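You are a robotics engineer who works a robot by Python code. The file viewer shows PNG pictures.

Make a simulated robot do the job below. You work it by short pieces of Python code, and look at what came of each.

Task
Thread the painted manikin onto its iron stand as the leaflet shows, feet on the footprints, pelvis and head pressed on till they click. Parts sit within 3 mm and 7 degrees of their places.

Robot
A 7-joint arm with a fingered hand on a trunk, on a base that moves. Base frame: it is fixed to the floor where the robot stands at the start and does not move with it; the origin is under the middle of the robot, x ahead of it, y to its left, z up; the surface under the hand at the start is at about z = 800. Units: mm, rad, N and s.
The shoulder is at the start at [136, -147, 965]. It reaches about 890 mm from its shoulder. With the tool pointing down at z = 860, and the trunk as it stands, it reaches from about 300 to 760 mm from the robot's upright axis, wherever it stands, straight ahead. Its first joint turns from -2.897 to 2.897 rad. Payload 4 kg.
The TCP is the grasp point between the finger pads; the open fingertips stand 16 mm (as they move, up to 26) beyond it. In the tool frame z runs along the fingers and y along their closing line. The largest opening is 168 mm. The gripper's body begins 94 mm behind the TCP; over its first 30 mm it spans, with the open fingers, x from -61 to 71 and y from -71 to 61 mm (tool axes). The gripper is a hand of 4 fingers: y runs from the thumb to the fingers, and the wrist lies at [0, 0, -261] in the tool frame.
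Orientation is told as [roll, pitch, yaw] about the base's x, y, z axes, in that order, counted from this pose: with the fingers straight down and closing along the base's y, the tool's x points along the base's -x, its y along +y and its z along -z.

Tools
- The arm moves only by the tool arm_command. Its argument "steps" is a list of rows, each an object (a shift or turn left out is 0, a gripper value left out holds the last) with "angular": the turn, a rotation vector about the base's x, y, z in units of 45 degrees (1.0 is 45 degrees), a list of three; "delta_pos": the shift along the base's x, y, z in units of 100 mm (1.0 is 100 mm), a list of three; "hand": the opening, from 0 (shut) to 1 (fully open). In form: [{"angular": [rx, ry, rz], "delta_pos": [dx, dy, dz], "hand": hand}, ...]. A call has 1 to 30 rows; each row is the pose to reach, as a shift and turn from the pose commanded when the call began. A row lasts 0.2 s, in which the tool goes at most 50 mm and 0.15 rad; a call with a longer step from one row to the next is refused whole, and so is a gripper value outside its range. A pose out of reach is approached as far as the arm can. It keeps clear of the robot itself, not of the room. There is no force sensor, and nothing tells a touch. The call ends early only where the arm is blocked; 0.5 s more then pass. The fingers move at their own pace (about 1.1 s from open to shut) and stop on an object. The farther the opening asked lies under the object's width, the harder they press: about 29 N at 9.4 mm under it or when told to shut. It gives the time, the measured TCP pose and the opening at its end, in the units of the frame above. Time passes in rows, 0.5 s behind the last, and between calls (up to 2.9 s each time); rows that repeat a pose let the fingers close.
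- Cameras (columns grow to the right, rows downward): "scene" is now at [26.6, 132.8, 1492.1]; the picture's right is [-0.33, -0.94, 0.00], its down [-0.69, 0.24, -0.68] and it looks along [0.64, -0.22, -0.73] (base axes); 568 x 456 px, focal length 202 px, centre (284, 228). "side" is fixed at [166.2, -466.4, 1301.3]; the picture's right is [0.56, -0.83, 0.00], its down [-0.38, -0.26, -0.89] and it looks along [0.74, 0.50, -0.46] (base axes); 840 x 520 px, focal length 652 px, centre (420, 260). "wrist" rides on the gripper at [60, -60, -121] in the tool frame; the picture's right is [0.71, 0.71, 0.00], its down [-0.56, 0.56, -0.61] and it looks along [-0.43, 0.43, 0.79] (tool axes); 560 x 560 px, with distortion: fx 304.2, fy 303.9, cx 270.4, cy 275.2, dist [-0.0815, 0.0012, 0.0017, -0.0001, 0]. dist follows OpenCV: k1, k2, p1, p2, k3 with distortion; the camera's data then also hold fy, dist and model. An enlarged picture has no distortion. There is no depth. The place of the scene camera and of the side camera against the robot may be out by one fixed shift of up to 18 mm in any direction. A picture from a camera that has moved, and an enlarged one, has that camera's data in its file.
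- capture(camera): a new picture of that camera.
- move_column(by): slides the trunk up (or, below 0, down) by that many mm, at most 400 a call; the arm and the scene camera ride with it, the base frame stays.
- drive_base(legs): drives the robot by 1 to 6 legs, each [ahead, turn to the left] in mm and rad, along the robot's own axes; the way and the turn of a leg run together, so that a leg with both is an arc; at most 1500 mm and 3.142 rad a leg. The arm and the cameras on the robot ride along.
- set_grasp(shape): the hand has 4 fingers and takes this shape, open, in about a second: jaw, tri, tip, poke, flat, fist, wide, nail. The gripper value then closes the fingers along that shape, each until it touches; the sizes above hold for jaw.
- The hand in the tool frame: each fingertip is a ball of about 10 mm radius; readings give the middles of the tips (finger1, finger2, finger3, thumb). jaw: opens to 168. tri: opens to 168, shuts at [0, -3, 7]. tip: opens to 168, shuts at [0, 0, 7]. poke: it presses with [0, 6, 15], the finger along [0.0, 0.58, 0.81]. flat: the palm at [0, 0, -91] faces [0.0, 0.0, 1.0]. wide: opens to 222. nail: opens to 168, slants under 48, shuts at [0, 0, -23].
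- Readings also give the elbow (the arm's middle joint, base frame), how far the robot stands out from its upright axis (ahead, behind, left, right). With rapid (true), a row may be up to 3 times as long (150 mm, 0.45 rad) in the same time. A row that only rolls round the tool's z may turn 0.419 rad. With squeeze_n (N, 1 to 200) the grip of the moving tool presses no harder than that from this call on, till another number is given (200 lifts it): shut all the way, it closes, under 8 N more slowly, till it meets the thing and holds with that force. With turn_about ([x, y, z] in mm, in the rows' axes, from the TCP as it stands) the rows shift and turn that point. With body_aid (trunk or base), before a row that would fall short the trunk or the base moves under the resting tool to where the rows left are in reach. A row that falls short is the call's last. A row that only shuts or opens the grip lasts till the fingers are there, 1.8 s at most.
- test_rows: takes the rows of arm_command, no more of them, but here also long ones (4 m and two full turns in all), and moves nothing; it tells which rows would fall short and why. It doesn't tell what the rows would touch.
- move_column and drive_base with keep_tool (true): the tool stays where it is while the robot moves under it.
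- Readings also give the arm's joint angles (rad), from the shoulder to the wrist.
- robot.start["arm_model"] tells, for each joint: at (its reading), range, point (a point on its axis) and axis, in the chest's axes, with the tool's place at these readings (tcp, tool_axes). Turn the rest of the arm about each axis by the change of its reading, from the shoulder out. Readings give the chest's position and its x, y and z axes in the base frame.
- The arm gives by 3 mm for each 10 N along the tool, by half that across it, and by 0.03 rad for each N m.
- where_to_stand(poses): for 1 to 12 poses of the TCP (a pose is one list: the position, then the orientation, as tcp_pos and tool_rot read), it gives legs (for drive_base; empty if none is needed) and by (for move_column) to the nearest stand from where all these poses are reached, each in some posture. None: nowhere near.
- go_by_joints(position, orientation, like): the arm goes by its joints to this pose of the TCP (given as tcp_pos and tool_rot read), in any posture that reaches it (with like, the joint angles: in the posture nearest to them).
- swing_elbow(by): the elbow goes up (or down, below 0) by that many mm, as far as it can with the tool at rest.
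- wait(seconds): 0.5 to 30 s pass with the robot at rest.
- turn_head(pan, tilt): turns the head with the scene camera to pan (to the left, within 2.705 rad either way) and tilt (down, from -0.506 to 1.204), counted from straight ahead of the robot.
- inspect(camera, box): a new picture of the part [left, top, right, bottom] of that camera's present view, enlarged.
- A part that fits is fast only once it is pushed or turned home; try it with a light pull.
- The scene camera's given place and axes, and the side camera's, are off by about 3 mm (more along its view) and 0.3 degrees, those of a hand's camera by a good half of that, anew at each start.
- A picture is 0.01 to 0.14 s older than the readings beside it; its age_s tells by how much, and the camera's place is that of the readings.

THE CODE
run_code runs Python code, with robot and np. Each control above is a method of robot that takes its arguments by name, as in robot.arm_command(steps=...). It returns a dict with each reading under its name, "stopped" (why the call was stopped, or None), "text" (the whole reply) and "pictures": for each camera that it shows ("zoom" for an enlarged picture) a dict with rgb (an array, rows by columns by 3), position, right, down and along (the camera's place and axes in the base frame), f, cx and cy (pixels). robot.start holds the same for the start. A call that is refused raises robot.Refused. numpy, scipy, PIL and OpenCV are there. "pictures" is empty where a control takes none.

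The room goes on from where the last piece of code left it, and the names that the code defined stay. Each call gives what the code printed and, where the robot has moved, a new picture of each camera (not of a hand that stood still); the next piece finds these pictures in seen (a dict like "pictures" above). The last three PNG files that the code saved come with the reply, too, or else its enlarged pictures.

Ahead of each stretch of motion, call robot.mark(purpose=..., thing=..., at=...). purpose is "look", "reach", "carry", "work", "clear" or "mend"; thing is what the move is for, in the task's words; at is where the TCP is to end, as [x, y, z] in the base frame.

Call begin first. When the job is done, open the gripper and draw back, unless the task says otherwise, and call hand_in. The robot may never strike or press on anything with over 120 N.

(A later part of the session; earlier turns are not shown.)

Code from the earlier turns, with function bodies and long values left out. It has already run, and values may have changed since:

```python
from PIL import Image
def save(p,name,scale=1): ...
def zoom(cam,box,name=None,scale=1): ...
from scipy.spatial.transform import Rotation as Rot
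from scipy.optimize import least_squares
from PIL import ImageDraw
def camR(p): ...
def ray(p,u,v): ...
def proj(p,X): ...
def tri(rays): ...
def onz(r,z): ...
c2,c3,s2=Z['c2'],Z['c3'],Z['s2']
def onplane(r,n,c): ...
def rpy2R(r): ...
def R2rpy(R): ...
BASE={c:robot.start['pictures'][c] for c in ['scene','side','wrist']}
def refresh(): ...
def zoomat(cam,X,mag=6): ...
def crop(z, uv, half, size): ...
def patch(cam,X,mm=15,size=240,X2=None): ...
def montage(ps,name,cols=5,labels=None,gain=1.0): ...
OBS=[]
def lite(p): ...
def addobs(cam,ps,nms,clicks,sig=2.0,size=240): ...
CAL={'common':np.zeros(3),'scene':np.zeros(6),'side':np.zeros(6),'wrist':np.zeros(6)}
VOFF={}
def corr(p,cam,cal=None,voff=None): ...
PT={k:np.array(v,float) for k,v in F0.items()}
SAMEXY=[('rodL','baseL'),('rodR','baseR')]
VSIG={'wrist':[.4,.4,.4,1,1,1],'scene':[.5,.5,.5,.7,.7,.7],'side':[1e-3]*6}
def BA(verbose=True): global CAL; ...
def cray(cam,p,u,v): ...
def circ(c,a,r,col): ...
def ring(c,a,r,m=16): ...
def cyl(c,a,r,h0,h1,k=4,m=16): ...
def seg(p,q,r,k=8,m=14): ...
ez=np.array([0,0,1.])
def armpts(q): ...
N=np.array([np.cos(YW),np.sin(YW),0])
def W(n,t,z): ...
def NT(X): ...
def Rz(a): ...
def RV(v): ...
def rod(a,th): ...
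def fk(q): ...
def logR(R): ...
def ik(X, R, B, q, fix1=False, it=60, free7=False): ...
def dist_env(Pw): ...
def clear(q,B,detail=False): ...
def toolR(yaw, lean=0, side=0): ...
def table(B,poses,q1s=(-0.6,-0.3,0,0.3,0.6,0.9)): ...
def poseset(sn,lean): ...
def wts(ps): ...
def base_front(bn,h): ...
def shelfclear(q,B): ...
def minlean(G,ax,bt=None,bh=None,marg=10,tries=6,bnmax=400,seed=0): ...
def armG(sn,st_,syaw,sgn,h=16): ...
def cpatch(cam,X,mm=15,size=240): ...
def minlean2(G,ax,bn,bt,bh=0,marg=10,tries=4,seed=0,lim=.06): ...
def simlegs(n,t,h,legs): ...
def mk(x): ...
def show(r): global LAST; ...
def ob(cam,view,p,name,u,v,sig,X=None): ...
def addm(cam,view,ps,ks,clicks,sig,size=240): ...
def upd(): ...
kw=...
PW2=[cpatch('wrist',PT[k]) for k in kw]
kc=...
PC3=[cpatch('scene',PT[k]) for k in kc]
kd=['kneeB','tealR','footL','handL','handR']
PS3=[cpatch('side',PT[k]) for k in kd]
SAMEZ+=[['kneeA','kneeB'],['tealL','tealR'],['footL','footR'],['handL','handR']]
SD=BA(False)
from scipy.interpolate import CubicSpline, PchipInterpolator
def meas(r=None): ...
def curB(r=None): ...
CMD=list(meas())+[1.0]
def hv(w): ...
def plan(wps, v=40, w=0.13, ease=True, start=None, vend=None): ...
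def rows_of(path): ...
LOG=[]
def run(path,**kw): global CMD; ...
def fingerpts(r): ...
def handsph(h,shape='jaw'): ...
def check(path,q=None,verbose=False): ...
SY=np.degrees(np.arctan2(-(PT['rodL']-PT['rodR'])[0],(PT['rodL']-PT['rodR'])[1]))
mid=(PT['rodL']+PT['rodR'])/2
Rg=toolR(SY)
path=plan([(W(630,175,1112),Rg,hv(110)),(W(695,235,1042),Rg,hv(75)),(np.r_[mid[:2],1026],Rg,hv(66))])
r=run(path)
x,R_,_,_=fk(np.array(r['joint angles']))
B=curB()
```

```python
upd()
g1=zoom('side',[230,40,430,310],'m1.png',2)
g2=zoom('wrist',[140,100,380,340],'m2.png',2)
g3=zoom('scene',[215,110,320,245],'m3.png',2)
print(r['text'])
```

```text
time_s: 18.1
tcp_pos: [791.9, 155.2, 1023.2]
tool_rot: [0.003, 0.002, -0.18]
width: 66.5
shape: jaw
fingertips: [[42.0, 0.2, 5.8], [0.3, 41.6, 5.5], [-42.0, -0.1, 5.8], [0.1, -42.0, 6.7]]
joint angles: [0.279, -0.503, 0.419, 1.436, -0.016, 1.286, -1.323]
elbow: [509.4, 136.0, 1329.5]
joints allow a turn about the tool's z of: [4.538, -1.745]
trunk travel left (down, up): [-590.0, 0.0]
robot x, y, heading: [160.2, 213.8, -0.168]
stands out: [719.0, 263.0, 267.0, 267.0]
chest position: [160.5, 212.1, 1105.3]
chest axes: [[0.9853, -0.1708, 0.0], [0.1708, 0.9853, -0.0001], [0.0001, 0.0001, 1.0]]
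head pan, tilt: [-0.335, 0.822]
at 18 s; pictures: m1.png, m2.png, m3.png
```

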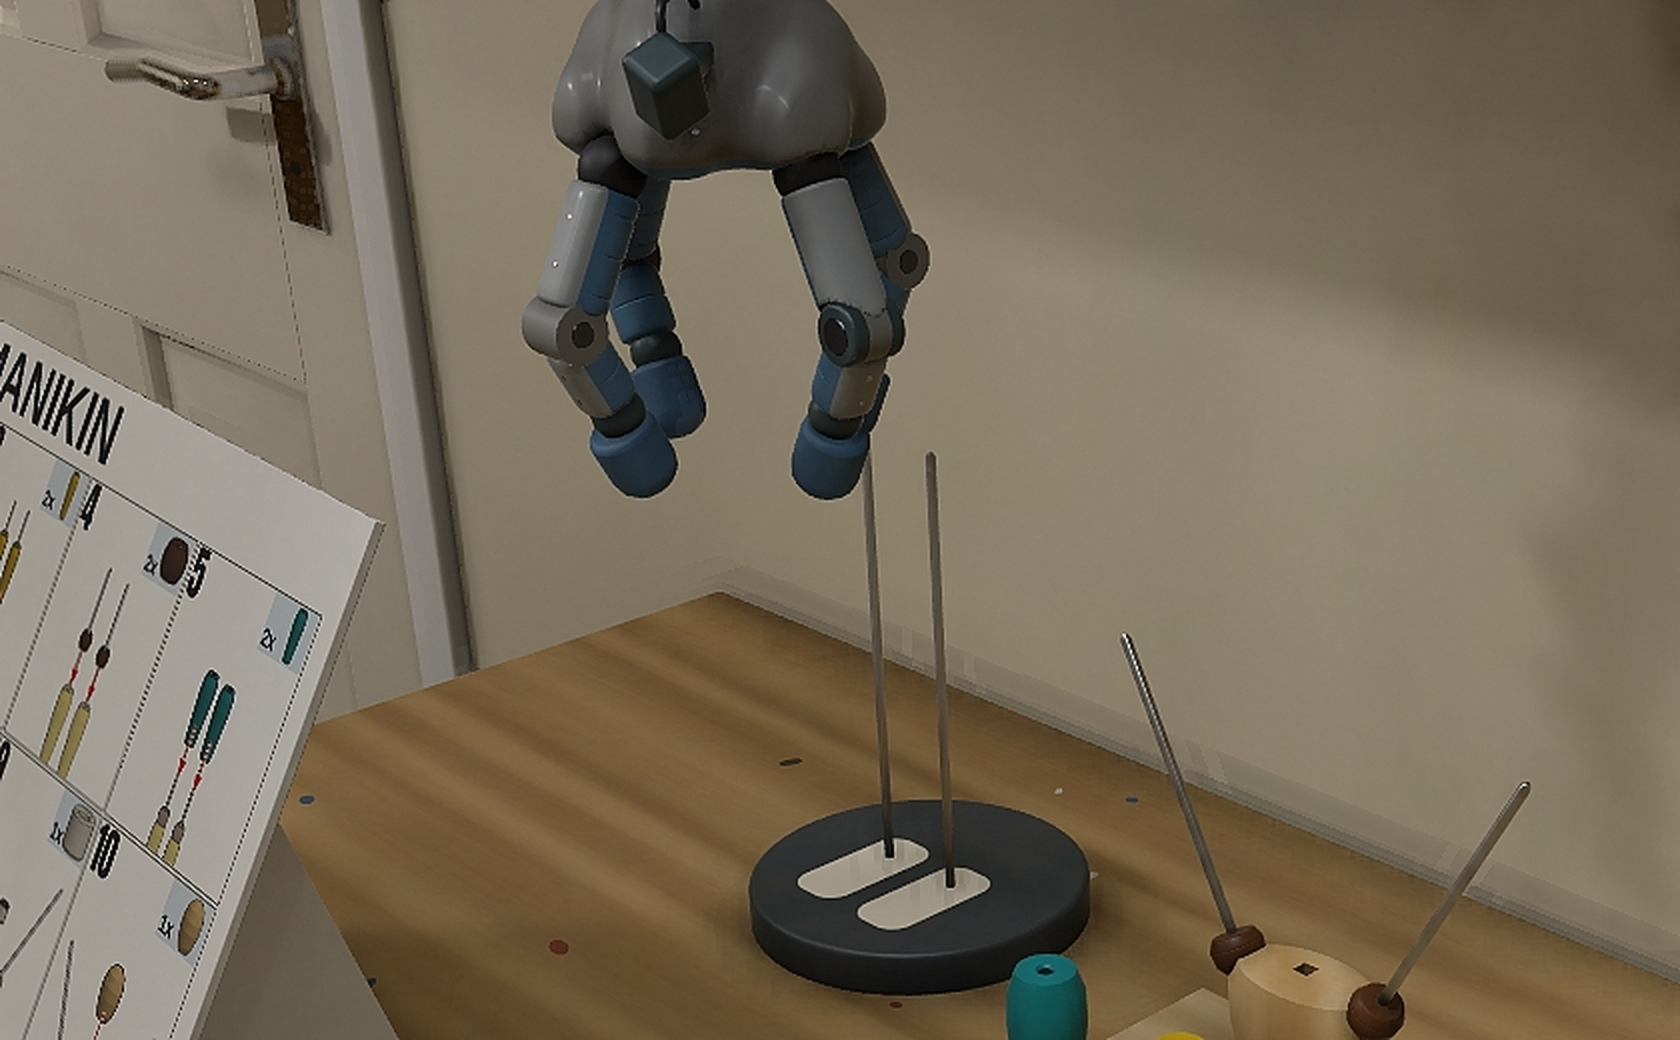

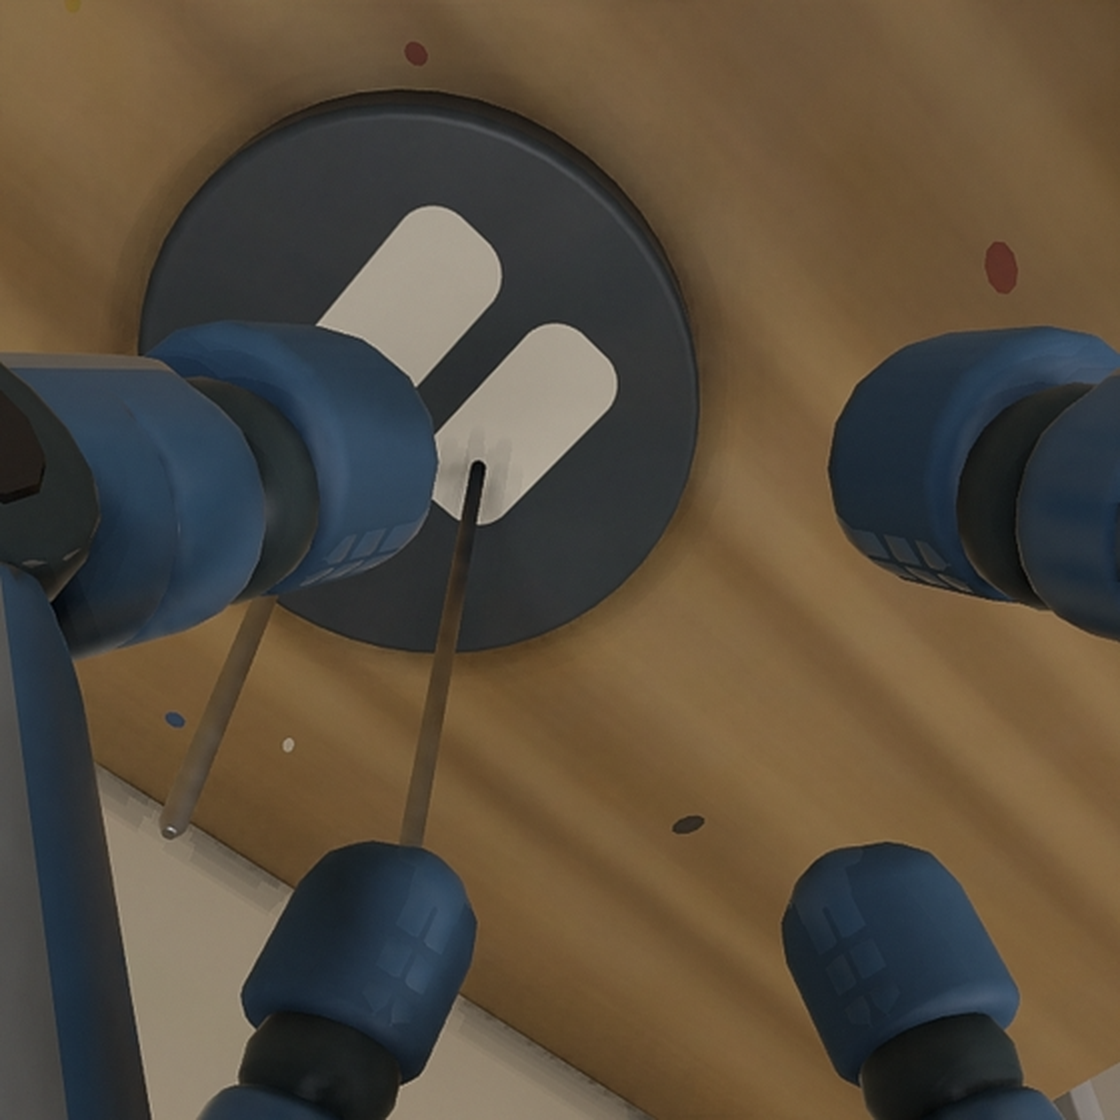

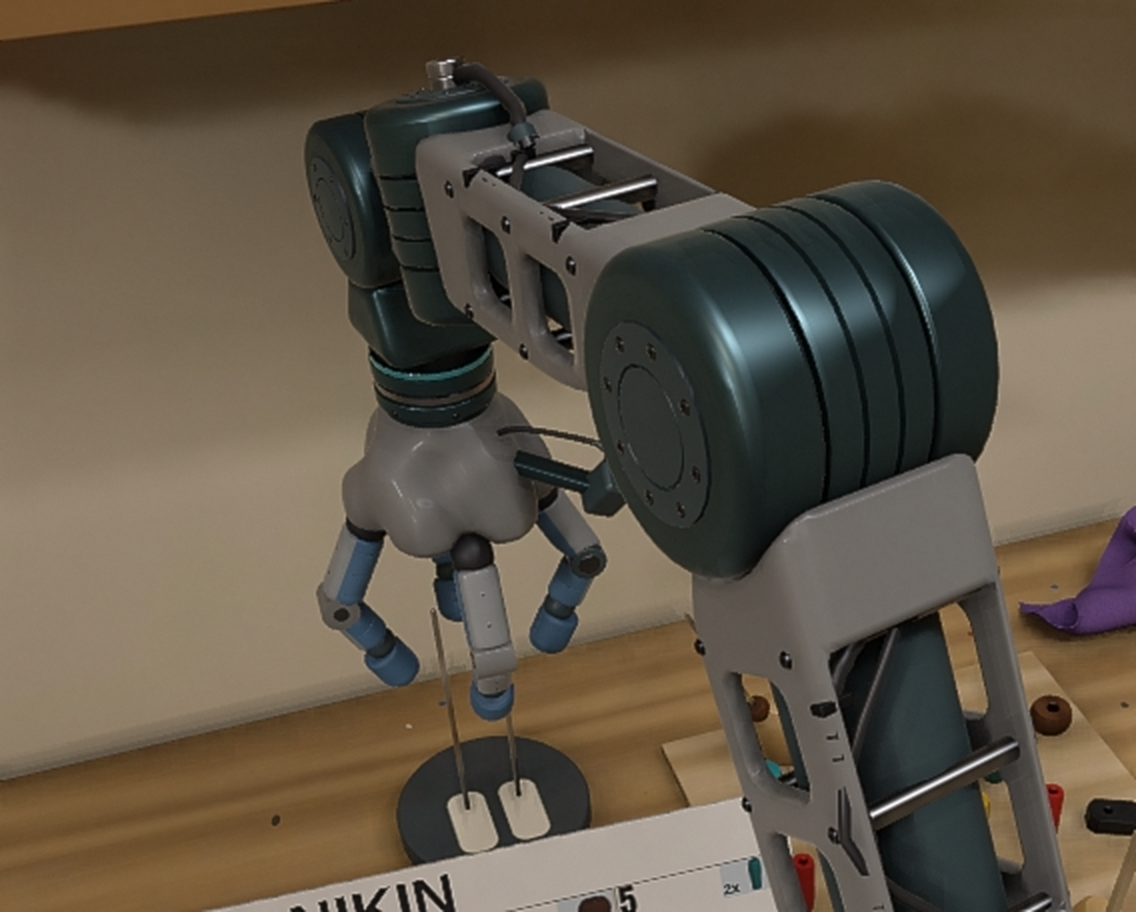

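```python
def T3(*a): 
    X,e=tri([cray(c,p,u/2,v/2) for c,p,u,v in a]);return X,np.round(e,2)
bL,e=T3(('side',g1,889,855),('wrist',g2,478,466),('scene',g3,467,807));print('baseL',NT(bL),e)
bR,e=T3(('side',g1,950,885),('scene',g3,517,794));print('baseR',NT(bR),e)
tR,e=T3(('side',g1,931,454),('wrist',g2,171,832));print('tipR',NT(tR),e)
print('old',NT(PT['baseL']),NT(PT['baseR']))
X,R=meas()
for nm,a in {'f1tip':(('side',g1,640,470),('wrist',g2,895,465),('scene',g3,492,700)),'thumbtip':(('side',g1,827,470),('wrist',g2,365,465),('scene',g3,550,634)),'f2tip':(('side',g1,680,412),('wrist',g2,868,925),('scene',g3,398,668))}.items():
    Y,e=T3(*a);print(nm,R.T@(Y-X),e)
im=Image.fromarray(g1['rgb']).resize((1680,1040));D=ImageDraw.Draw(im);pc=corr(g1,'side')
for s_ in handsph((42-10)/84):
    Y=R@s_+X;u=proj(pc,Y);rr=10*pc['f']/((Y-pc['position'])@pc['along'])*2
    D.ellipse([2*u[0]-rr,2*u[1]-rr,2*u[0]+rr,2*u[1]+rr],outline=(255,255,255))
for k in ('rodL','rodR'):
    u=proj(pc,PT[k]);D.line([tuple(2*u),tuple(2*proj(pc,PT[k]-ez*183))],fill=(255,0,0),width=2)
im.save('m1.png')
```

```text
baseL [821.18 292.08 817.88] [0.33 0.49 0.55]
baseR [822.08 254.82 817.07] [0.43 0.43]
tipR [822.3  255.15 998.83] [0.34 0.34]
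old [761.33 296.67 816.85] [760.35 258.71 816.84]
f1tip [43.19  1.05  9.66] [2.72 2.42 0.48]
thumbtip [  1.   -42.55   8.51] [2.15 3.93 2.42]
f2tip [-1.   46.3   8.77] [1.37 1.29 0.32]
at 18 s; pictures: m1.png
```

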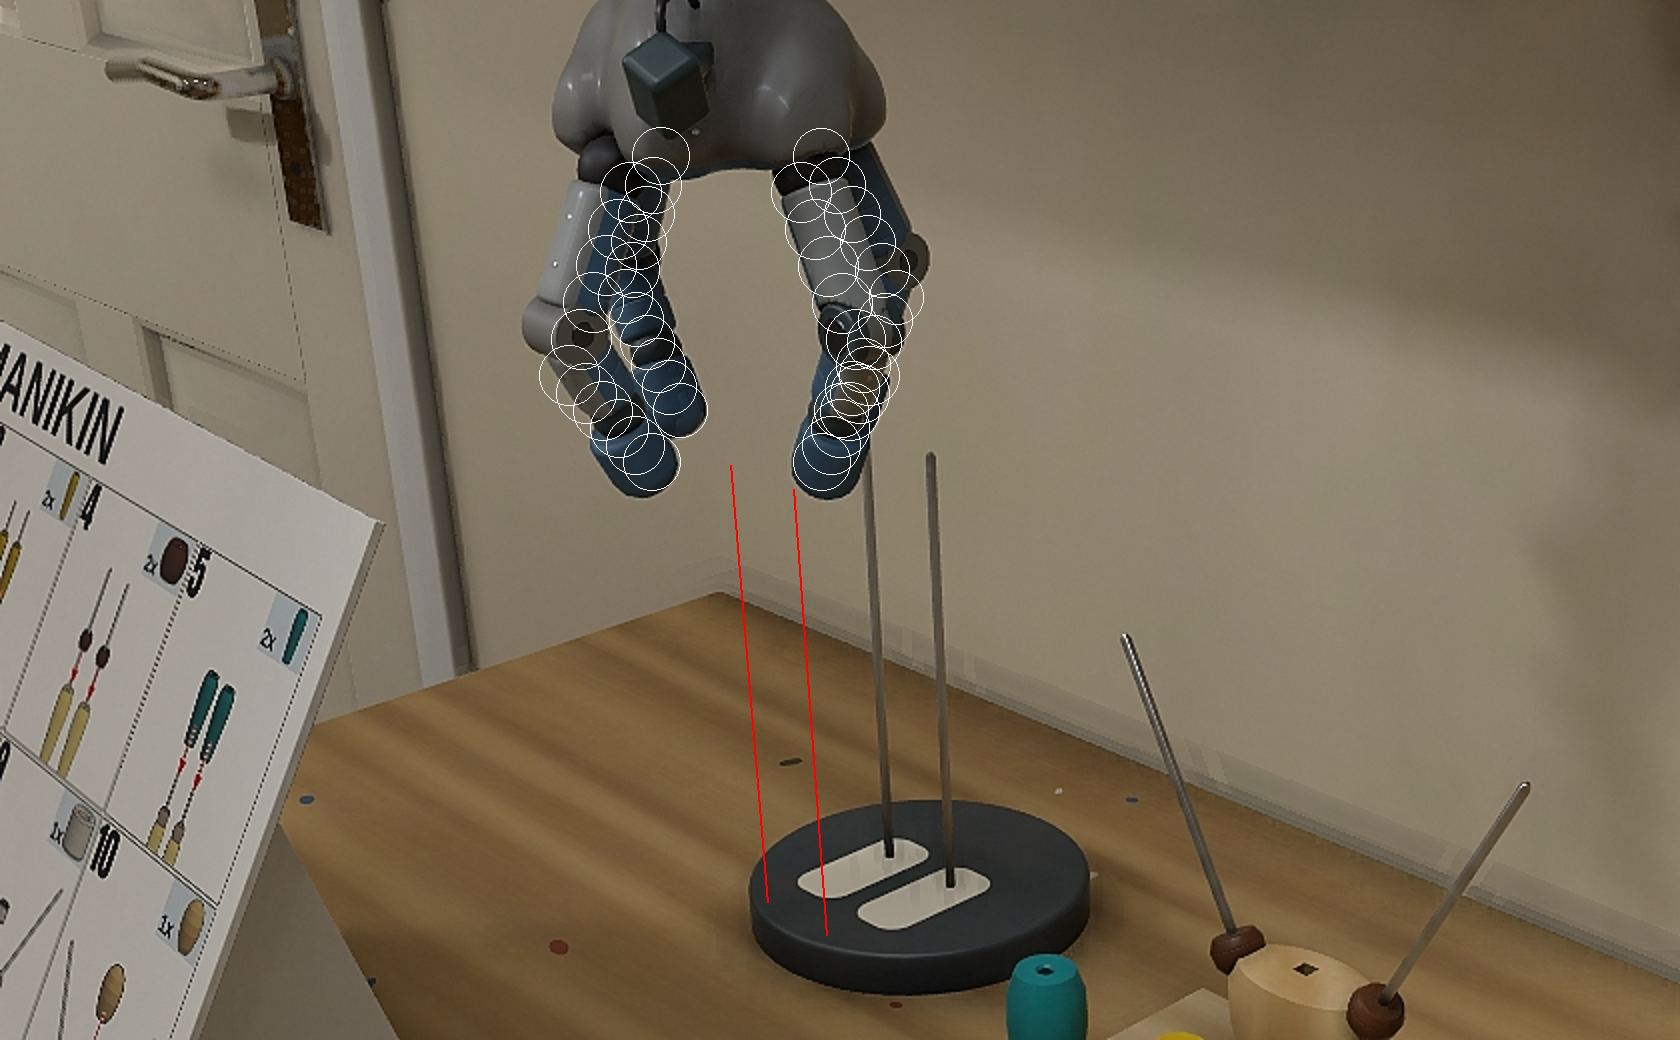

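```python
def intool(cam,p,u,v,X,R,ax,c):
    o,d=cray(cam,p,u,v);o=R.T@(o-X);d=R.T@d;return o+d*(c-o[ax])/d[ax]
print('mid f1',intool('side',g1,581/2,333/2,X,R,1,-12),'knuckle',intool('side',g1,614/2,168/2,X,R,1,0),'mid thumb',intool('side',g1,835/2,332/2,X,R,0,13),'mid f3',intool('side',g1,908/2,260/2,X,R,1,-12))
X0,R0s=meas(robot.start)
print('open mid f1',intool('side',s2,199/1.8,563/1.8,X0,R0s,1,-12),'knuckle',intool('side',s2,243/1.8,355/1.8,X0,R0s,1,0))
c=robot.capture(camera='wrist');print(c['text'])
```

```text
mid f1 [ 72.25 -12.   -47.16] knuckle [ 45.65   0.   -94.85] mid thumb [ 13.   -70.5  -47.49] mid f3 [-67.26 -12.   -46.74]
open mid f1 [ 78.47 -12.   -50.34] knuckle [ 47.84   0.   -94.48]
taken
at 18 s; pictures: none, as the robot has not moved
```

```python
def fingerpts(r):
    k=np.array([44.,-99]);tp=np.array([r,6.5]);l1,l2=58.8,59.7;dv=tp-k;D=min(np.linalg.norm(dv),l1+l2-.01)
    a=np.arccos((l1**2+D**2-l2**2)/(2*l1*D));th=np.arctan2(dv[0],dv[1])+a;m=k+l1*np.array([np.sin(th),np.cos(th)])
    return np.array([k+(m-k)*s for s in np.linspace(0,1,6)]+[m+(tp-m)*s for s in np.linspace(1/8,1,8)])
def yawof(L,Rr): return np.degrees(np.arctan2(-(L-Rr)[0],(L-Rr)[1]))
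for k in ('rodL','rodR','baseL','baseR'):
    PT[k+'0']=PT[k].copy()
for o in OBS:
    if o['name'] in ('rodL','rodR','baseL','baseR'): o['name']+='0'
SAMEZ+=[['rodL0','rodR0'],['baseL0','baseR0']];SAMEXY+=[('rodL0','baseL0'),('rodR0','baseR0')]
mid2=(bL+bR)/2;SY2=yawof(bL,bR);print(NT(mid2),SY2)
def toterr():
    X,R=meas();return X-CMD[0],R@CMD[1].T
eX,eR=toterr()
Rg=eR.T@toolR(SY2)
path=plan([(W(800,273.6,1030)-eX,Rg,hv(68)),(np.r_[mid2[:2],1015]-eX,Rg,hv(66)),(np.r_[mid2[:2],926]-eX,Rg,hv(64))],v=22)
check(path,verbose=True)
robot.mark(purpose='reach',thing='iron stand',at=[float(mid2[0]),float(mid2[1]),926])
r=run(path)
```

```text
[821.63 273.45 817.48] -7.706243603909979
[ 770.62  276.11 1029.48] [ 0.26 -0.48  0.46  1.36  0.    1.33 -1.36] (22, 'j5', 80, 'l1', np.float64(0.0))
[ 791.17  273.46 1032.6 ] [ 0.24 -0.44  0.54  1.23  0.01  1.38 -1.42] (15, 'j5', 80, 'l1', np.float64(0.0))
[ 811.8   272.72 1030.6 ] [ 0.21 -0.39  0.62  1.09  0.02  1.42 -1.45] (17, 'j5', 79, 'l1', np.float64(0.0))
[ 825.09  272.64 1015.96] [ 0.2  -0.37  0.69  1.03  0.02  1.42 -1.45] (27, 'fore', 78, 'l1', np.float64(0.0))
[825.09 272.64 994.96] [ 0.21 -0.38  0.7   1.09  0.01  1.35 -1.45] (43, 'j5', 79, 'l1', np.float64(0.0))
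[825.09 272.64 973.95] [ 0.22 -0.4   0.72  1.13  0.01  1.29 -1.44] (57, 'j5', 79, 'l1', np.float64(0.0))
[825.09 272.64 952.95] [ 0.23 -0.41  0.74  1.17  0.01  1.23 -1.43] (72, 'j5', 79, 'l1', np.float64(0.0))
[825.09 272.64 936.15] [ 0.24 -0.42  0.76  1.2   0.01  1.19 -1.43] (83, 'j5', 79, 'l1', np.float64(0.0))
[825.09 272.64 928.8 ] [ 0.24 -0.42  0.77  1.21  0.01  1.17 -1.43] (88, 'j5', 79, 'l1', np.float64(0.1))
rows 9 min shelf (15, 'j5') min leaflet (78, 'l1') max ik err 0.1 q end [ 0.24 -0.42  0.77  1.21  0.01  1.17 -1.43]
t 20.3 stop None tcp [855.4, 137.3, 925.1] nt [822.92 270.86 925.1 ] rot [0.001, 0.001, -0.143] w 64.6
 q [0.234, -0.405, 0.768, 1.22, -0.005, 1.152, -1.424] base [160.2, 213.8, -0.168] chest [160.5, 212.0, 1105.3] trunk [-590.0, 0.0]
 tips [[41.0, 0.2, 5.3], [0.3, 41.6, 5.5], [-42.0, -0.1, 5.8], [0.7, -41.0, 7.3]]
 err nt [-2.17 -1.78 -3.7 ] rot(mrad) [ 4.04  2.93 -4.25]
at 20 s; pictures: scene, wrist, side
```

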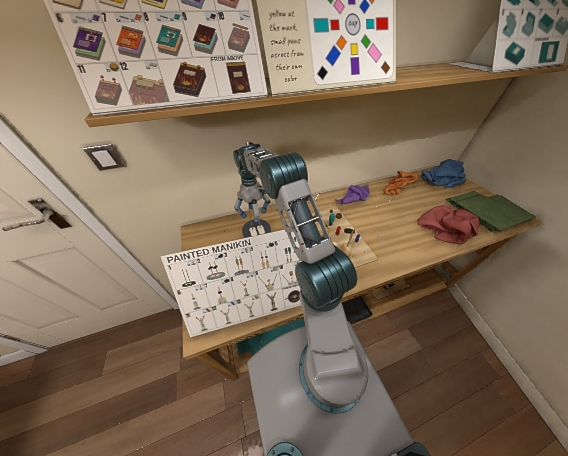

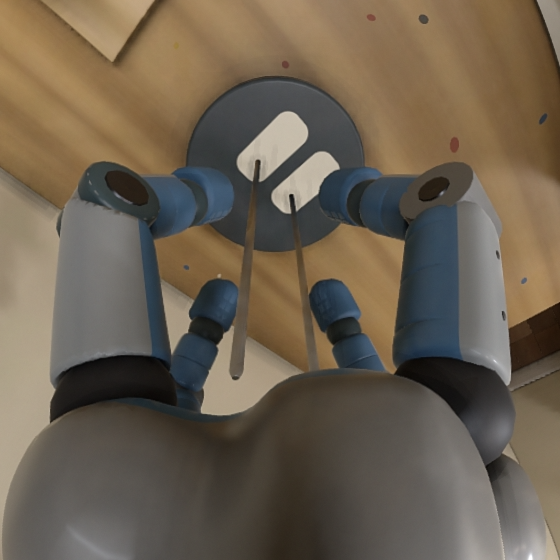

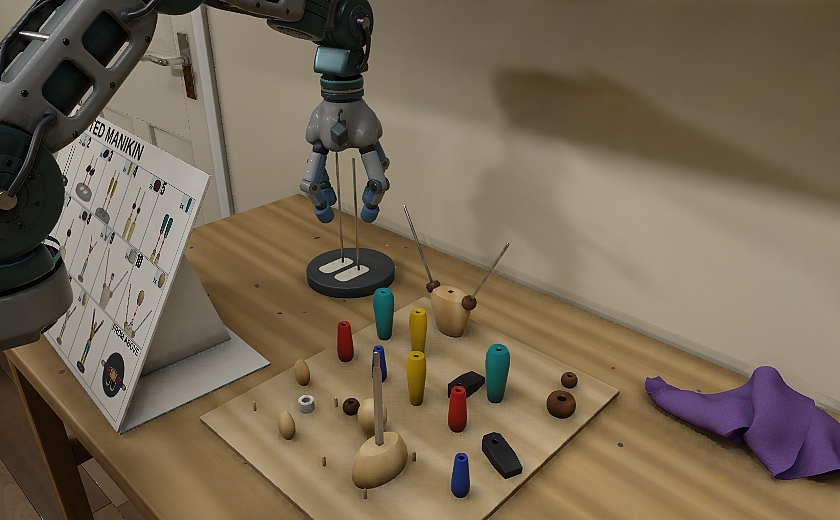

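```python
upd()
PT['rodL1']=np.r_[bL[:2],1000];PT['rodR1']=np.r_[bR[:2],1000];PT['baseL1']=np.r_[bL[:2],817];PT['baseR1']=np.r_[bR[:2],817]
kw=['rodR1','baseL1','baseR1','spotRed','spotDark','spotB','spotW2']
PW3=[cpatch('wrist',PT[k],12) for k in kw]
ks=['rodR1','baseL1','baseR1'];PS4=[cpatch('side',PT[k]) for k in ks]
montage(PW3+PS4,'m1.png',5,kw+ks,gain=1.3)
g4=zoom('side',[285,70,405,230],'m2.png',2)
```

```text
at 20 s; pictures: m1.png, m2.png
```

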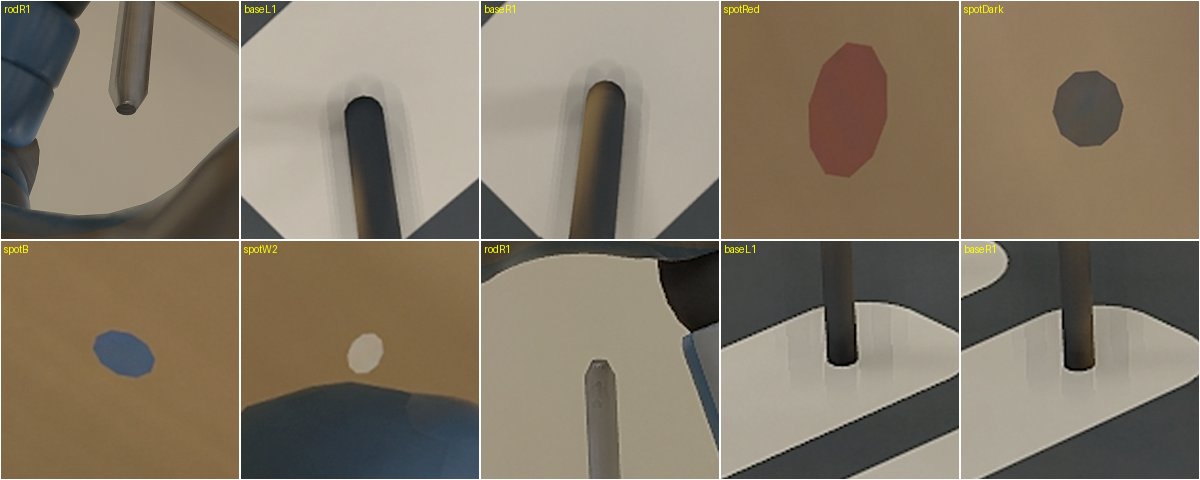

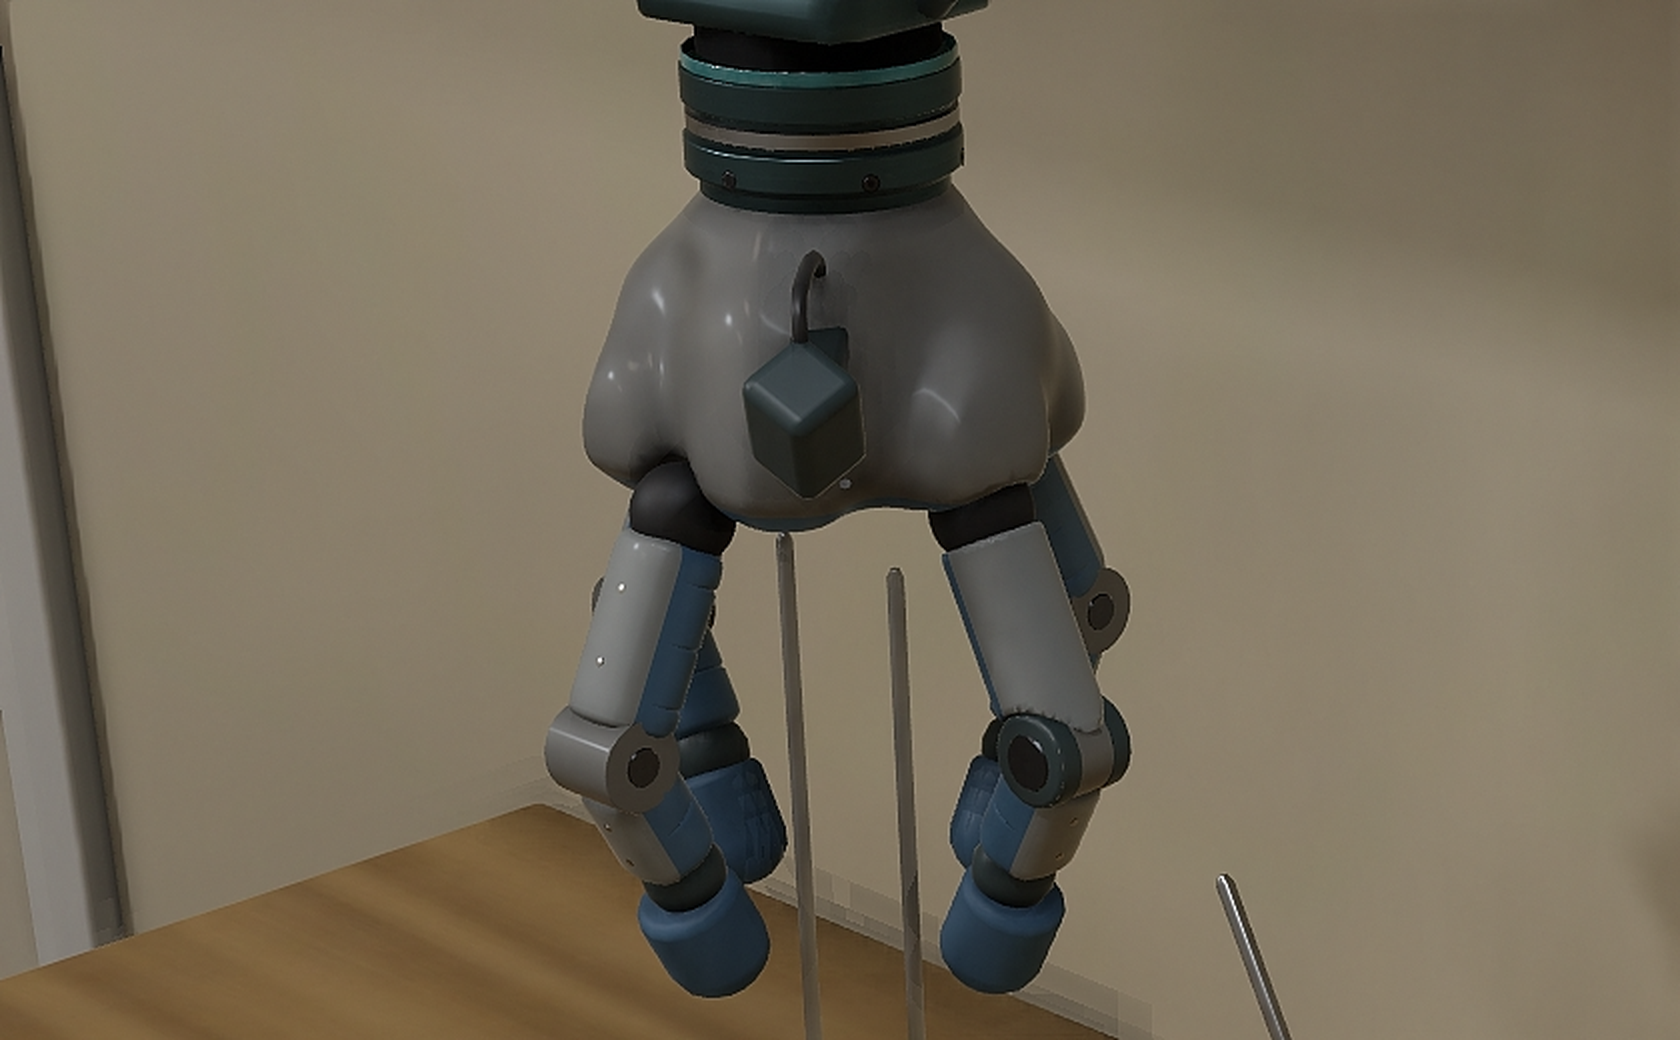

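```python
addm('wrist','wrist4',PW3,kw,dict(rodR1=(126,108),baseL1=(364,114),baseR1=(606,99),spotRed=(848,110),spotDark=(1088,108),spotB=(124,354),spotW2=(365,353)),1.6)
addm('side','side0',PS4,ks,dict(rodR1=(599,363),baseL1=(842,358),baseR1=(1079,363)),1.5)
ob('side','side0',g4,'rodL1',784/2,535/2,.8)
ob('wrist','wrist3',g2,'rodR1',171/2,832/2,.6);ob('wrist','wrist3',g2,'baseL1',478/2,467/2,.6);ob('wrist','wrist3',g2,'spotRed',1001/2,267/2,.5);ob('wrist','wrist3',g2,'spotB',175/2,719/2,.5);ob('wrist','wrist3',g2,'spotW2',288/2,745/2,.5)
ob('scene','scene3',g3,'baseL1',467/2,807/2,.8);ob('scene','scene3',g3,'baseR1',517/2,794/2,.8);ob('scene','scene3',g3,'rodL1',433/2,610/2,.8)
SAMEZ+=[['rodL0','rodL1','rodR1'],['baseL0','baseL1','baseR1']];SAMEXY+=[('rodL1','baseL1'),('rodR1','baseR1')]
POSE={'0':meas(robot.start),'2':(np.array([527.7,15.8,1145.6]),rpy2R([-0.002,-0.001,-0.171])),'3':meas(LOG[0]),'4':meas(LOG[1])}
TP={'dot':np.array([25.,-30,-100])}
TOBS=[dict(cam='side',view='0',p=lite(s2),name='dot',uv=np.array([351,328])/1.8,sig=.7),dict(cam='side',view='3',p=lite(g1),name='dot',uv=np.array([695,132])/2,sig=.5),dict(cam='side',view='4',p=lite(g4),name='dot',uv=np.array([845,484])/2,sig=.5)]
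TERR={};TSIG=np.array([.7,.7,.7,1.5,1.5,1.5])
def BA(verbose=False):
    global CAL
    nm=sorted({o['name'] for o in OBS});sv=sorted({o['view'] for o in OBS if o['cam']=='scene'});tv=sorted(POSE);tn=sorted(TP)
    x0=np.r_[CAL['common'],CAL['scene'],CAL['side'],CAL['wrist'],np.concatenate([VOFF.get(v,np.zeros(6)) for v in sv]),np.concatenate([TERR.get(v,np.zeros(6)) for v in tv]),np.concatenate([TP[k] for k in tn]),np.concatenate([PT[k] for k in nm])]
    AO=OBS+TOBS;no=len(OBS)
    OR=np.array([camR(o['p']) for o in AO]);OP=np.array([o['p']['position'] for o in AO]);OF=np.array([o['p']['f'] for o in AO]);OC=np.array([[o['p']['cx'],o['p']['cy']] for o in AO])
    UV=np.array([o['uv'] for o in AO]);SG=np.array([o['sig'] for o in AO]);ci=np.array([['scene','side','wrist'].index(o['cam']) for o in AO])
    pi=np.array([nm.index(o['name']) for o in OBS]);si=np.array([sv.index(o['view']) if o['view'] in sv else -1 for o in AO])
    wi=np.array([tv.index(o['view'][5:]) if o['cam']=='wrist' else -1 for o in OBS]);ti=np.array([tv.index(o['view']) for o in TOBS]);tpi=np.array([tn.index(o['name']) for o in TOBS])
    PX=np.array([POSE[v][0] for v in tv]);PR=np.array([POSE[v][1] for v in tv])
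    a=21;b=a+6*len(sv);c_=b+6*len(tv);d_=c_+3*len(tn);P0=x0[d_:].copy()
    def res(x):
        C=x[3:21].reshape(3,6);V=np.vstack([x[a:b].reshape(-1,6),np.zeros(6)]);E=x[b:c_].reshape(-1,6);Tp=x[c_:d_].reshape(-1,3);P=x[d_:].reshape(-1,3)
        Y=P[pi].copy();m=wi>=0;rel=Y[m]-PX[wi[m]]-E[wi[m],:3];Y[m]=PX[wi[m]]+rel-np.cross(E[wi[m],3:]*1e-3,rel)
        rel=np.einsum('nij,nj->ni',PR[ti],Tp[tpi]);Y=np.vstack([Y,PX[ti]+E[ti,:3]+rel+np.cross(E[ti,3:]*1e-3,rel)])
        cc=C[ci]+V[si];Y=Y-OP-x[:3]*(ci<2)[:,None];q=np.einsum('nij,nj->ni',OR,Y)-cc[:,:3];q=Rot.from_rotvec(cc[:,3:]*1e-3).apply(q)
        r=[((OF[:,None]*q[:,:2]/q[:,2:]+OC-UV)/SG[:,None]).ravel(),x[:3]/10,(C/(np.array([2,2,3.5,4,4,4])*np.array([[1],[1],[.55]]))).ravel(),(V[:-1]/VSIG['scene']).ravel(),(E/TSIG).ravel(),(x[d_:]-P0)/300]
        for g in SAMEZ:
            g=[nm.index(k) for k in g if k in nm]
            if len(g)>1: r.append((P[g[1:],2]-P[g[0],2])/0.15)
        for u,v in SAMEXY:
            if u in nm and v in nm: r.append((P[nm.index(u),:2]-P[nm.index(v),:2])/0.15)
        return np.concatenate(r)
    s=least_squares(res,x0,loss='soft_l1',f_scale=2.0);x=s.x
    CAL={'common':x[:3].copy(),'scene':x[3:9].copy(),'side':x[9:15].copy(),'wrist':x[15:21].copy()}
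    VOFF.update(dict(zip(sv,x[a:b].reshape(-1,6).copy())));TERR.update(dict(zip(tv,x[b:c_].reshape(-1,6).copy())));TP.update(dict(zip(tn,x[c_:d_].reshape(-1,3).copy())));PT.update(dict(zip(nm,x[d_:].reshape(-1,3).copy())))
    sd=np.sqrt(np.diag(np.linalg.inv(s.jac.T@s.jac)));r=res(x)[:2*len(AO)].reshape(-1,2)
    print('rms %.2f'%np.sqrt((r**2).mean()),CAL,'sd wrist',sd[15:21]);print(TP)
    for v in tv: print(' terr',v,TERR[v])
    for o,e in zip(AO,r):
        if np.abs(e).max()>2.2: print(' big',o['view'],o['name'],e)
    return dict(zip(nm,sd[d_:].reshape(-1,3)))
SD=BA()
X,R=meas();X=X+TERR['4'][:3]
for k in ['rodL1','rodR1','baseL1','corner','spotRed']: print(k,NT(PT[k]),SD[k],'tool',R.T@(np.r_[PT[k][:2],X[2]-6]-X))
print(yawof(PT['rodL1'],PT['rodR1']),np.linalg.norm(PT['rodL1']-PT['rodR1']))
```

```text
rms 0.38 {'common': array([-5.75,  5.58, -6.82]), 'scene': array([ 0.97,  1.78,  3.13,  2.03,  3.42, -2.09]), 'side': array([-0.34, -1.22, -3.72, -0.44, -1.32,  0.96]), 'wrist': array([-0.1 ,  0.01, -0.29,  3.16,  0.8 ,  2.14])} sd wrist [1.08 1.08 1.87 1.12 1.11 1.27]
{'dot': array([  63.86,  -71.68, -119.35])}
 terr 0 [ 0.06 -0.2   0.27  1.62 -0.7  -0.02]
 terr 2 [-0.44  0.33 -0.36 -1.43 -1.14  0.64]
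 terr 3 [ 0.04 -0.53 -0.18  0.39  0.7   0.08]
 terr 4 [ 0.36  0.35  0.3  -0.35 -0.17 -0.18]
rodL1 [ 820.81  292.28 1000.01] [1.48 1.36 1.71] tool [ 2.07 21.05  6.02]
rodR1 [ 820.61  254.41 1000.1 ] [1.45 1.33 1.71] tool [  2.87 -16.82   5.99]
baseL1 [820.82 292.32 817.3 ] [1.47 1.35 1.78] tool [ 2.06 21.08  6.02]
corner [476.36 138.4  805.72] [1.4  1.33 1.8 ] tool [ 348.9  -127.36    6.22]
spotRed [699.35 355.75 799.06] [1.46 1.39 1.78] tool [122.51  86.43   6.21]
-9.399364449241224 37.87761707208719
at 20 s; pictures: none, as the robot has not moved
```

```python
m1=(PT['rodL1']+PT['rodR1'])/2
dX=np.r_[(m1-X)[:2],0];dy=np.radians(yawof(PT['rodL1'],PT['rodR1']))-LAST['tool_rot'][2]
robot.mark(purpose='reach',thing='iron stand',at=[float(m1[0]),float(m1[1]),925])
Xc=CMD[0]+dX;Rc=Rz(dy)@CMD[1]
r=run([(Xc,Rc,hv(56)),(Xc,Rc,hv(44)),(Xc,Rc,hv(30))])
```

```text
t 21.9 stop None tcp [855.4, 139.0, 925.4] nt [822.65 272.54 925.4 ] rot [0.001, -0.001, -0.162] w 41.5
 q [0.23, -0.405, 0.764, 1.225, -0.005, 1.15, -1.401] base [160.2, 213.8, -0.17] chest [161.0, 211.7, 1105.3] trunk [-590.0, 0.0]
 tips [[7.4, -0.4, -4.6], [0.1, 25.9, 4.4], [-6.8, 0.0, -4.7], [-0.2, -28.1, 4.9]]
 err nt [ 0.07 -2.18 -3.4 ] rot(mrad) [ 4.09  0.85 -2.2 ]
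at 22 s; pictures: scene, wrist, side
```

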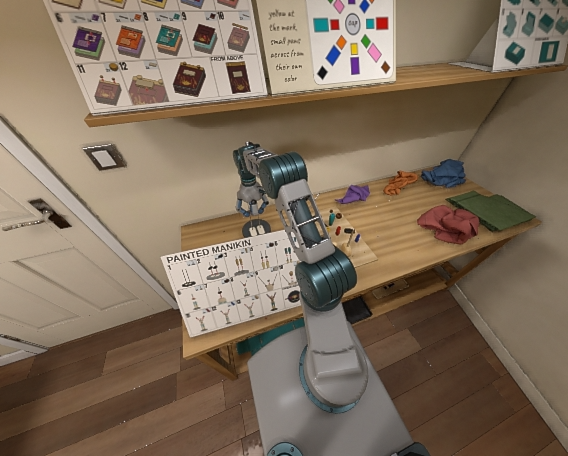

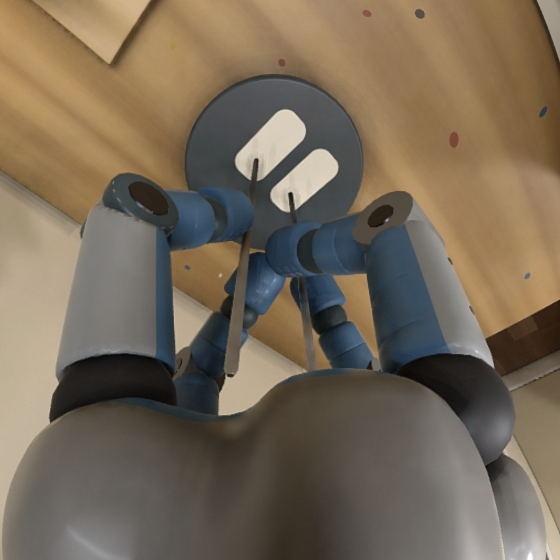

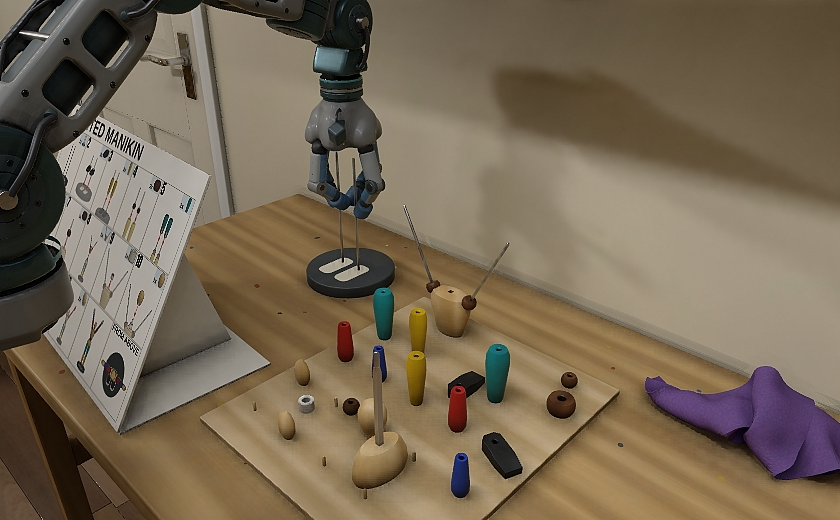

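```python
upd()
g1=zoom('wrist',[180,140,360,320],'m1.png',1.8)
g2=zoom('side',[300,150,400,237],'m2.png',1.5)
g3=zoom('scene',[215,170,305,245],'m3.png',2)
```

```text
at 22 s; pictures: m1.png, m2.png, m3.png
```

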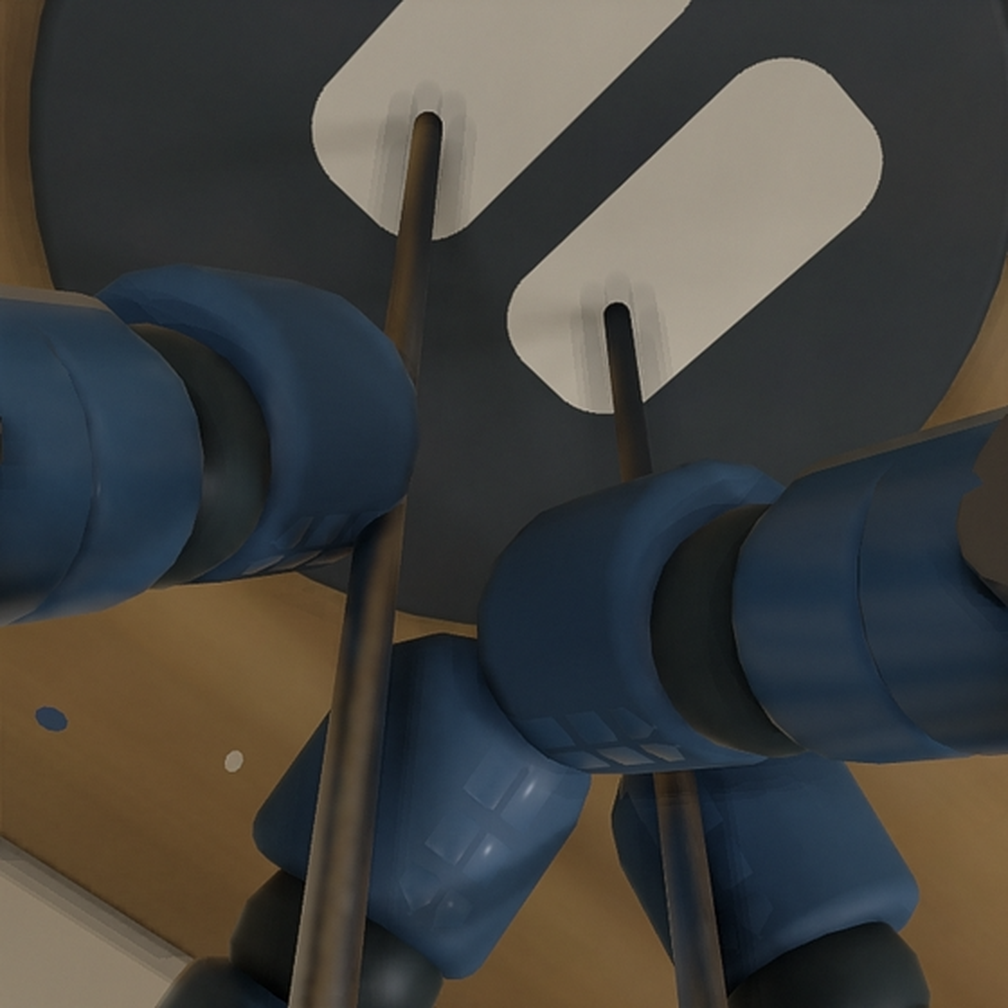

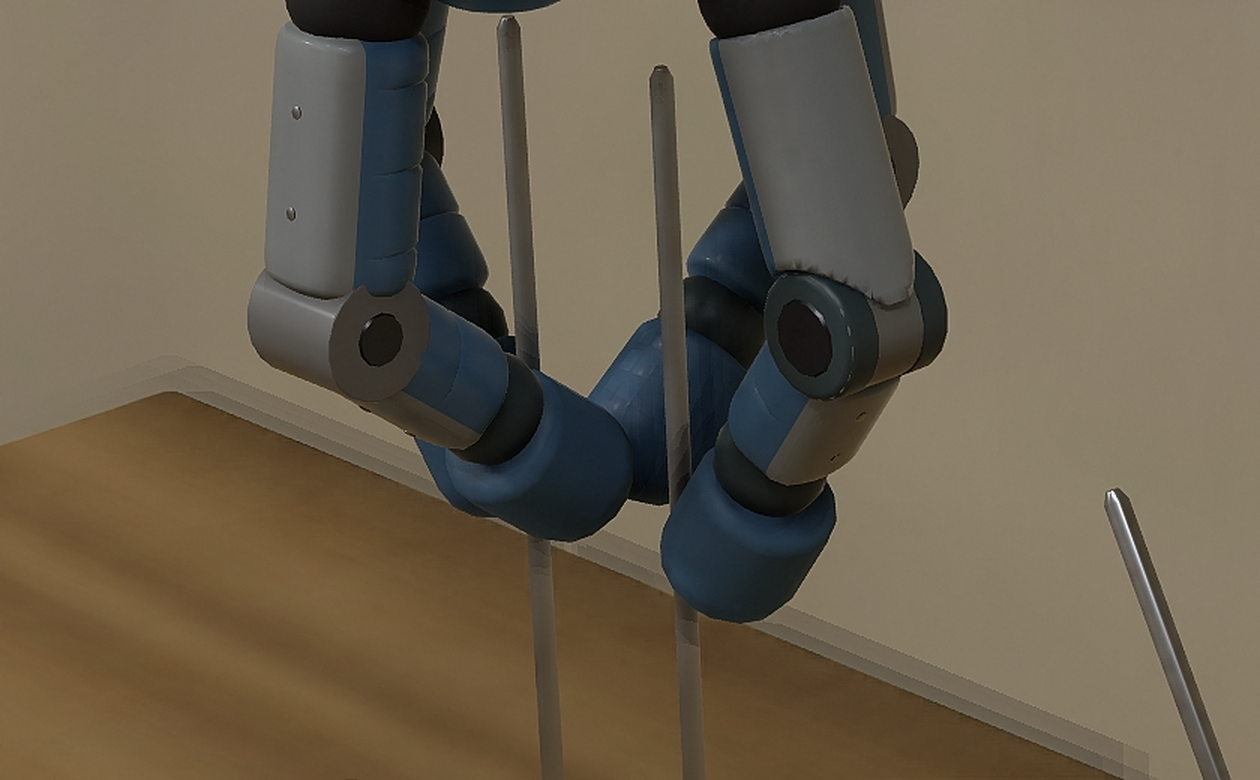

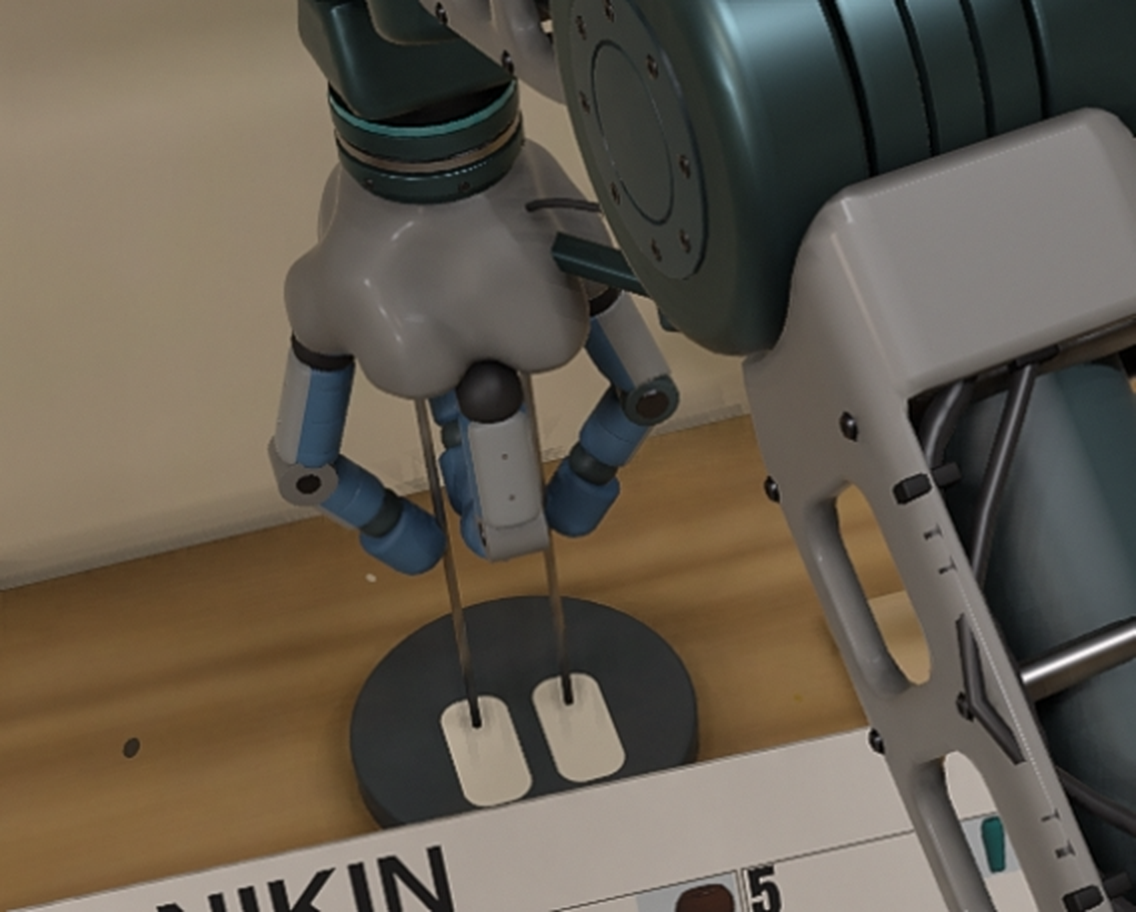

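```python
robot.mark(purpose='carry',thing='iron stand',at=[float(x) for x in W(715,277,925)])
r=run([(CMD[0]+ez*4,CMD[1],CMD[2]),(CMD[0]+ez*9-N*1,CMD[1],CMD[2]),(CMD[0]+ez*12-N*4,CMD[1],CMD[2])])
g2=zoom('side',[280,150,420,310],'m2.png',1.5)
ks=['rodL1','rodR1','baseL1','baseR1'];montage([cpatch('side',PT[k]) for k in ks],'m1.png',4,ks)
```

```text
t 23.0 stop None tcp [853.0, 142.9, 938.8] nt [819.66 276.01 938.8 ] rot [0.004, -0.006, -0.159] w 29.4
 q [0.23, -0.412, 0.728, 1.239, -0.005, 1.166, -1.398] base [160.2, 213.8, -0.168] chest [159.8, 212.4, 1107.4] trunk [-590.0, 0.0]
 tips [[8.4, -0.5, -0.7], [0.3, 13.8, 1.2], [-7.7, 0.7, -2.1], [0.7, -14.0, 1.4]]
 err nt [ 1.08  1.29 -2.  ] rot(mrad) [ 7.09 -4.14  0.82]
at 23 s; pictures: scene, wrist, side, m2.png, m1.png
```

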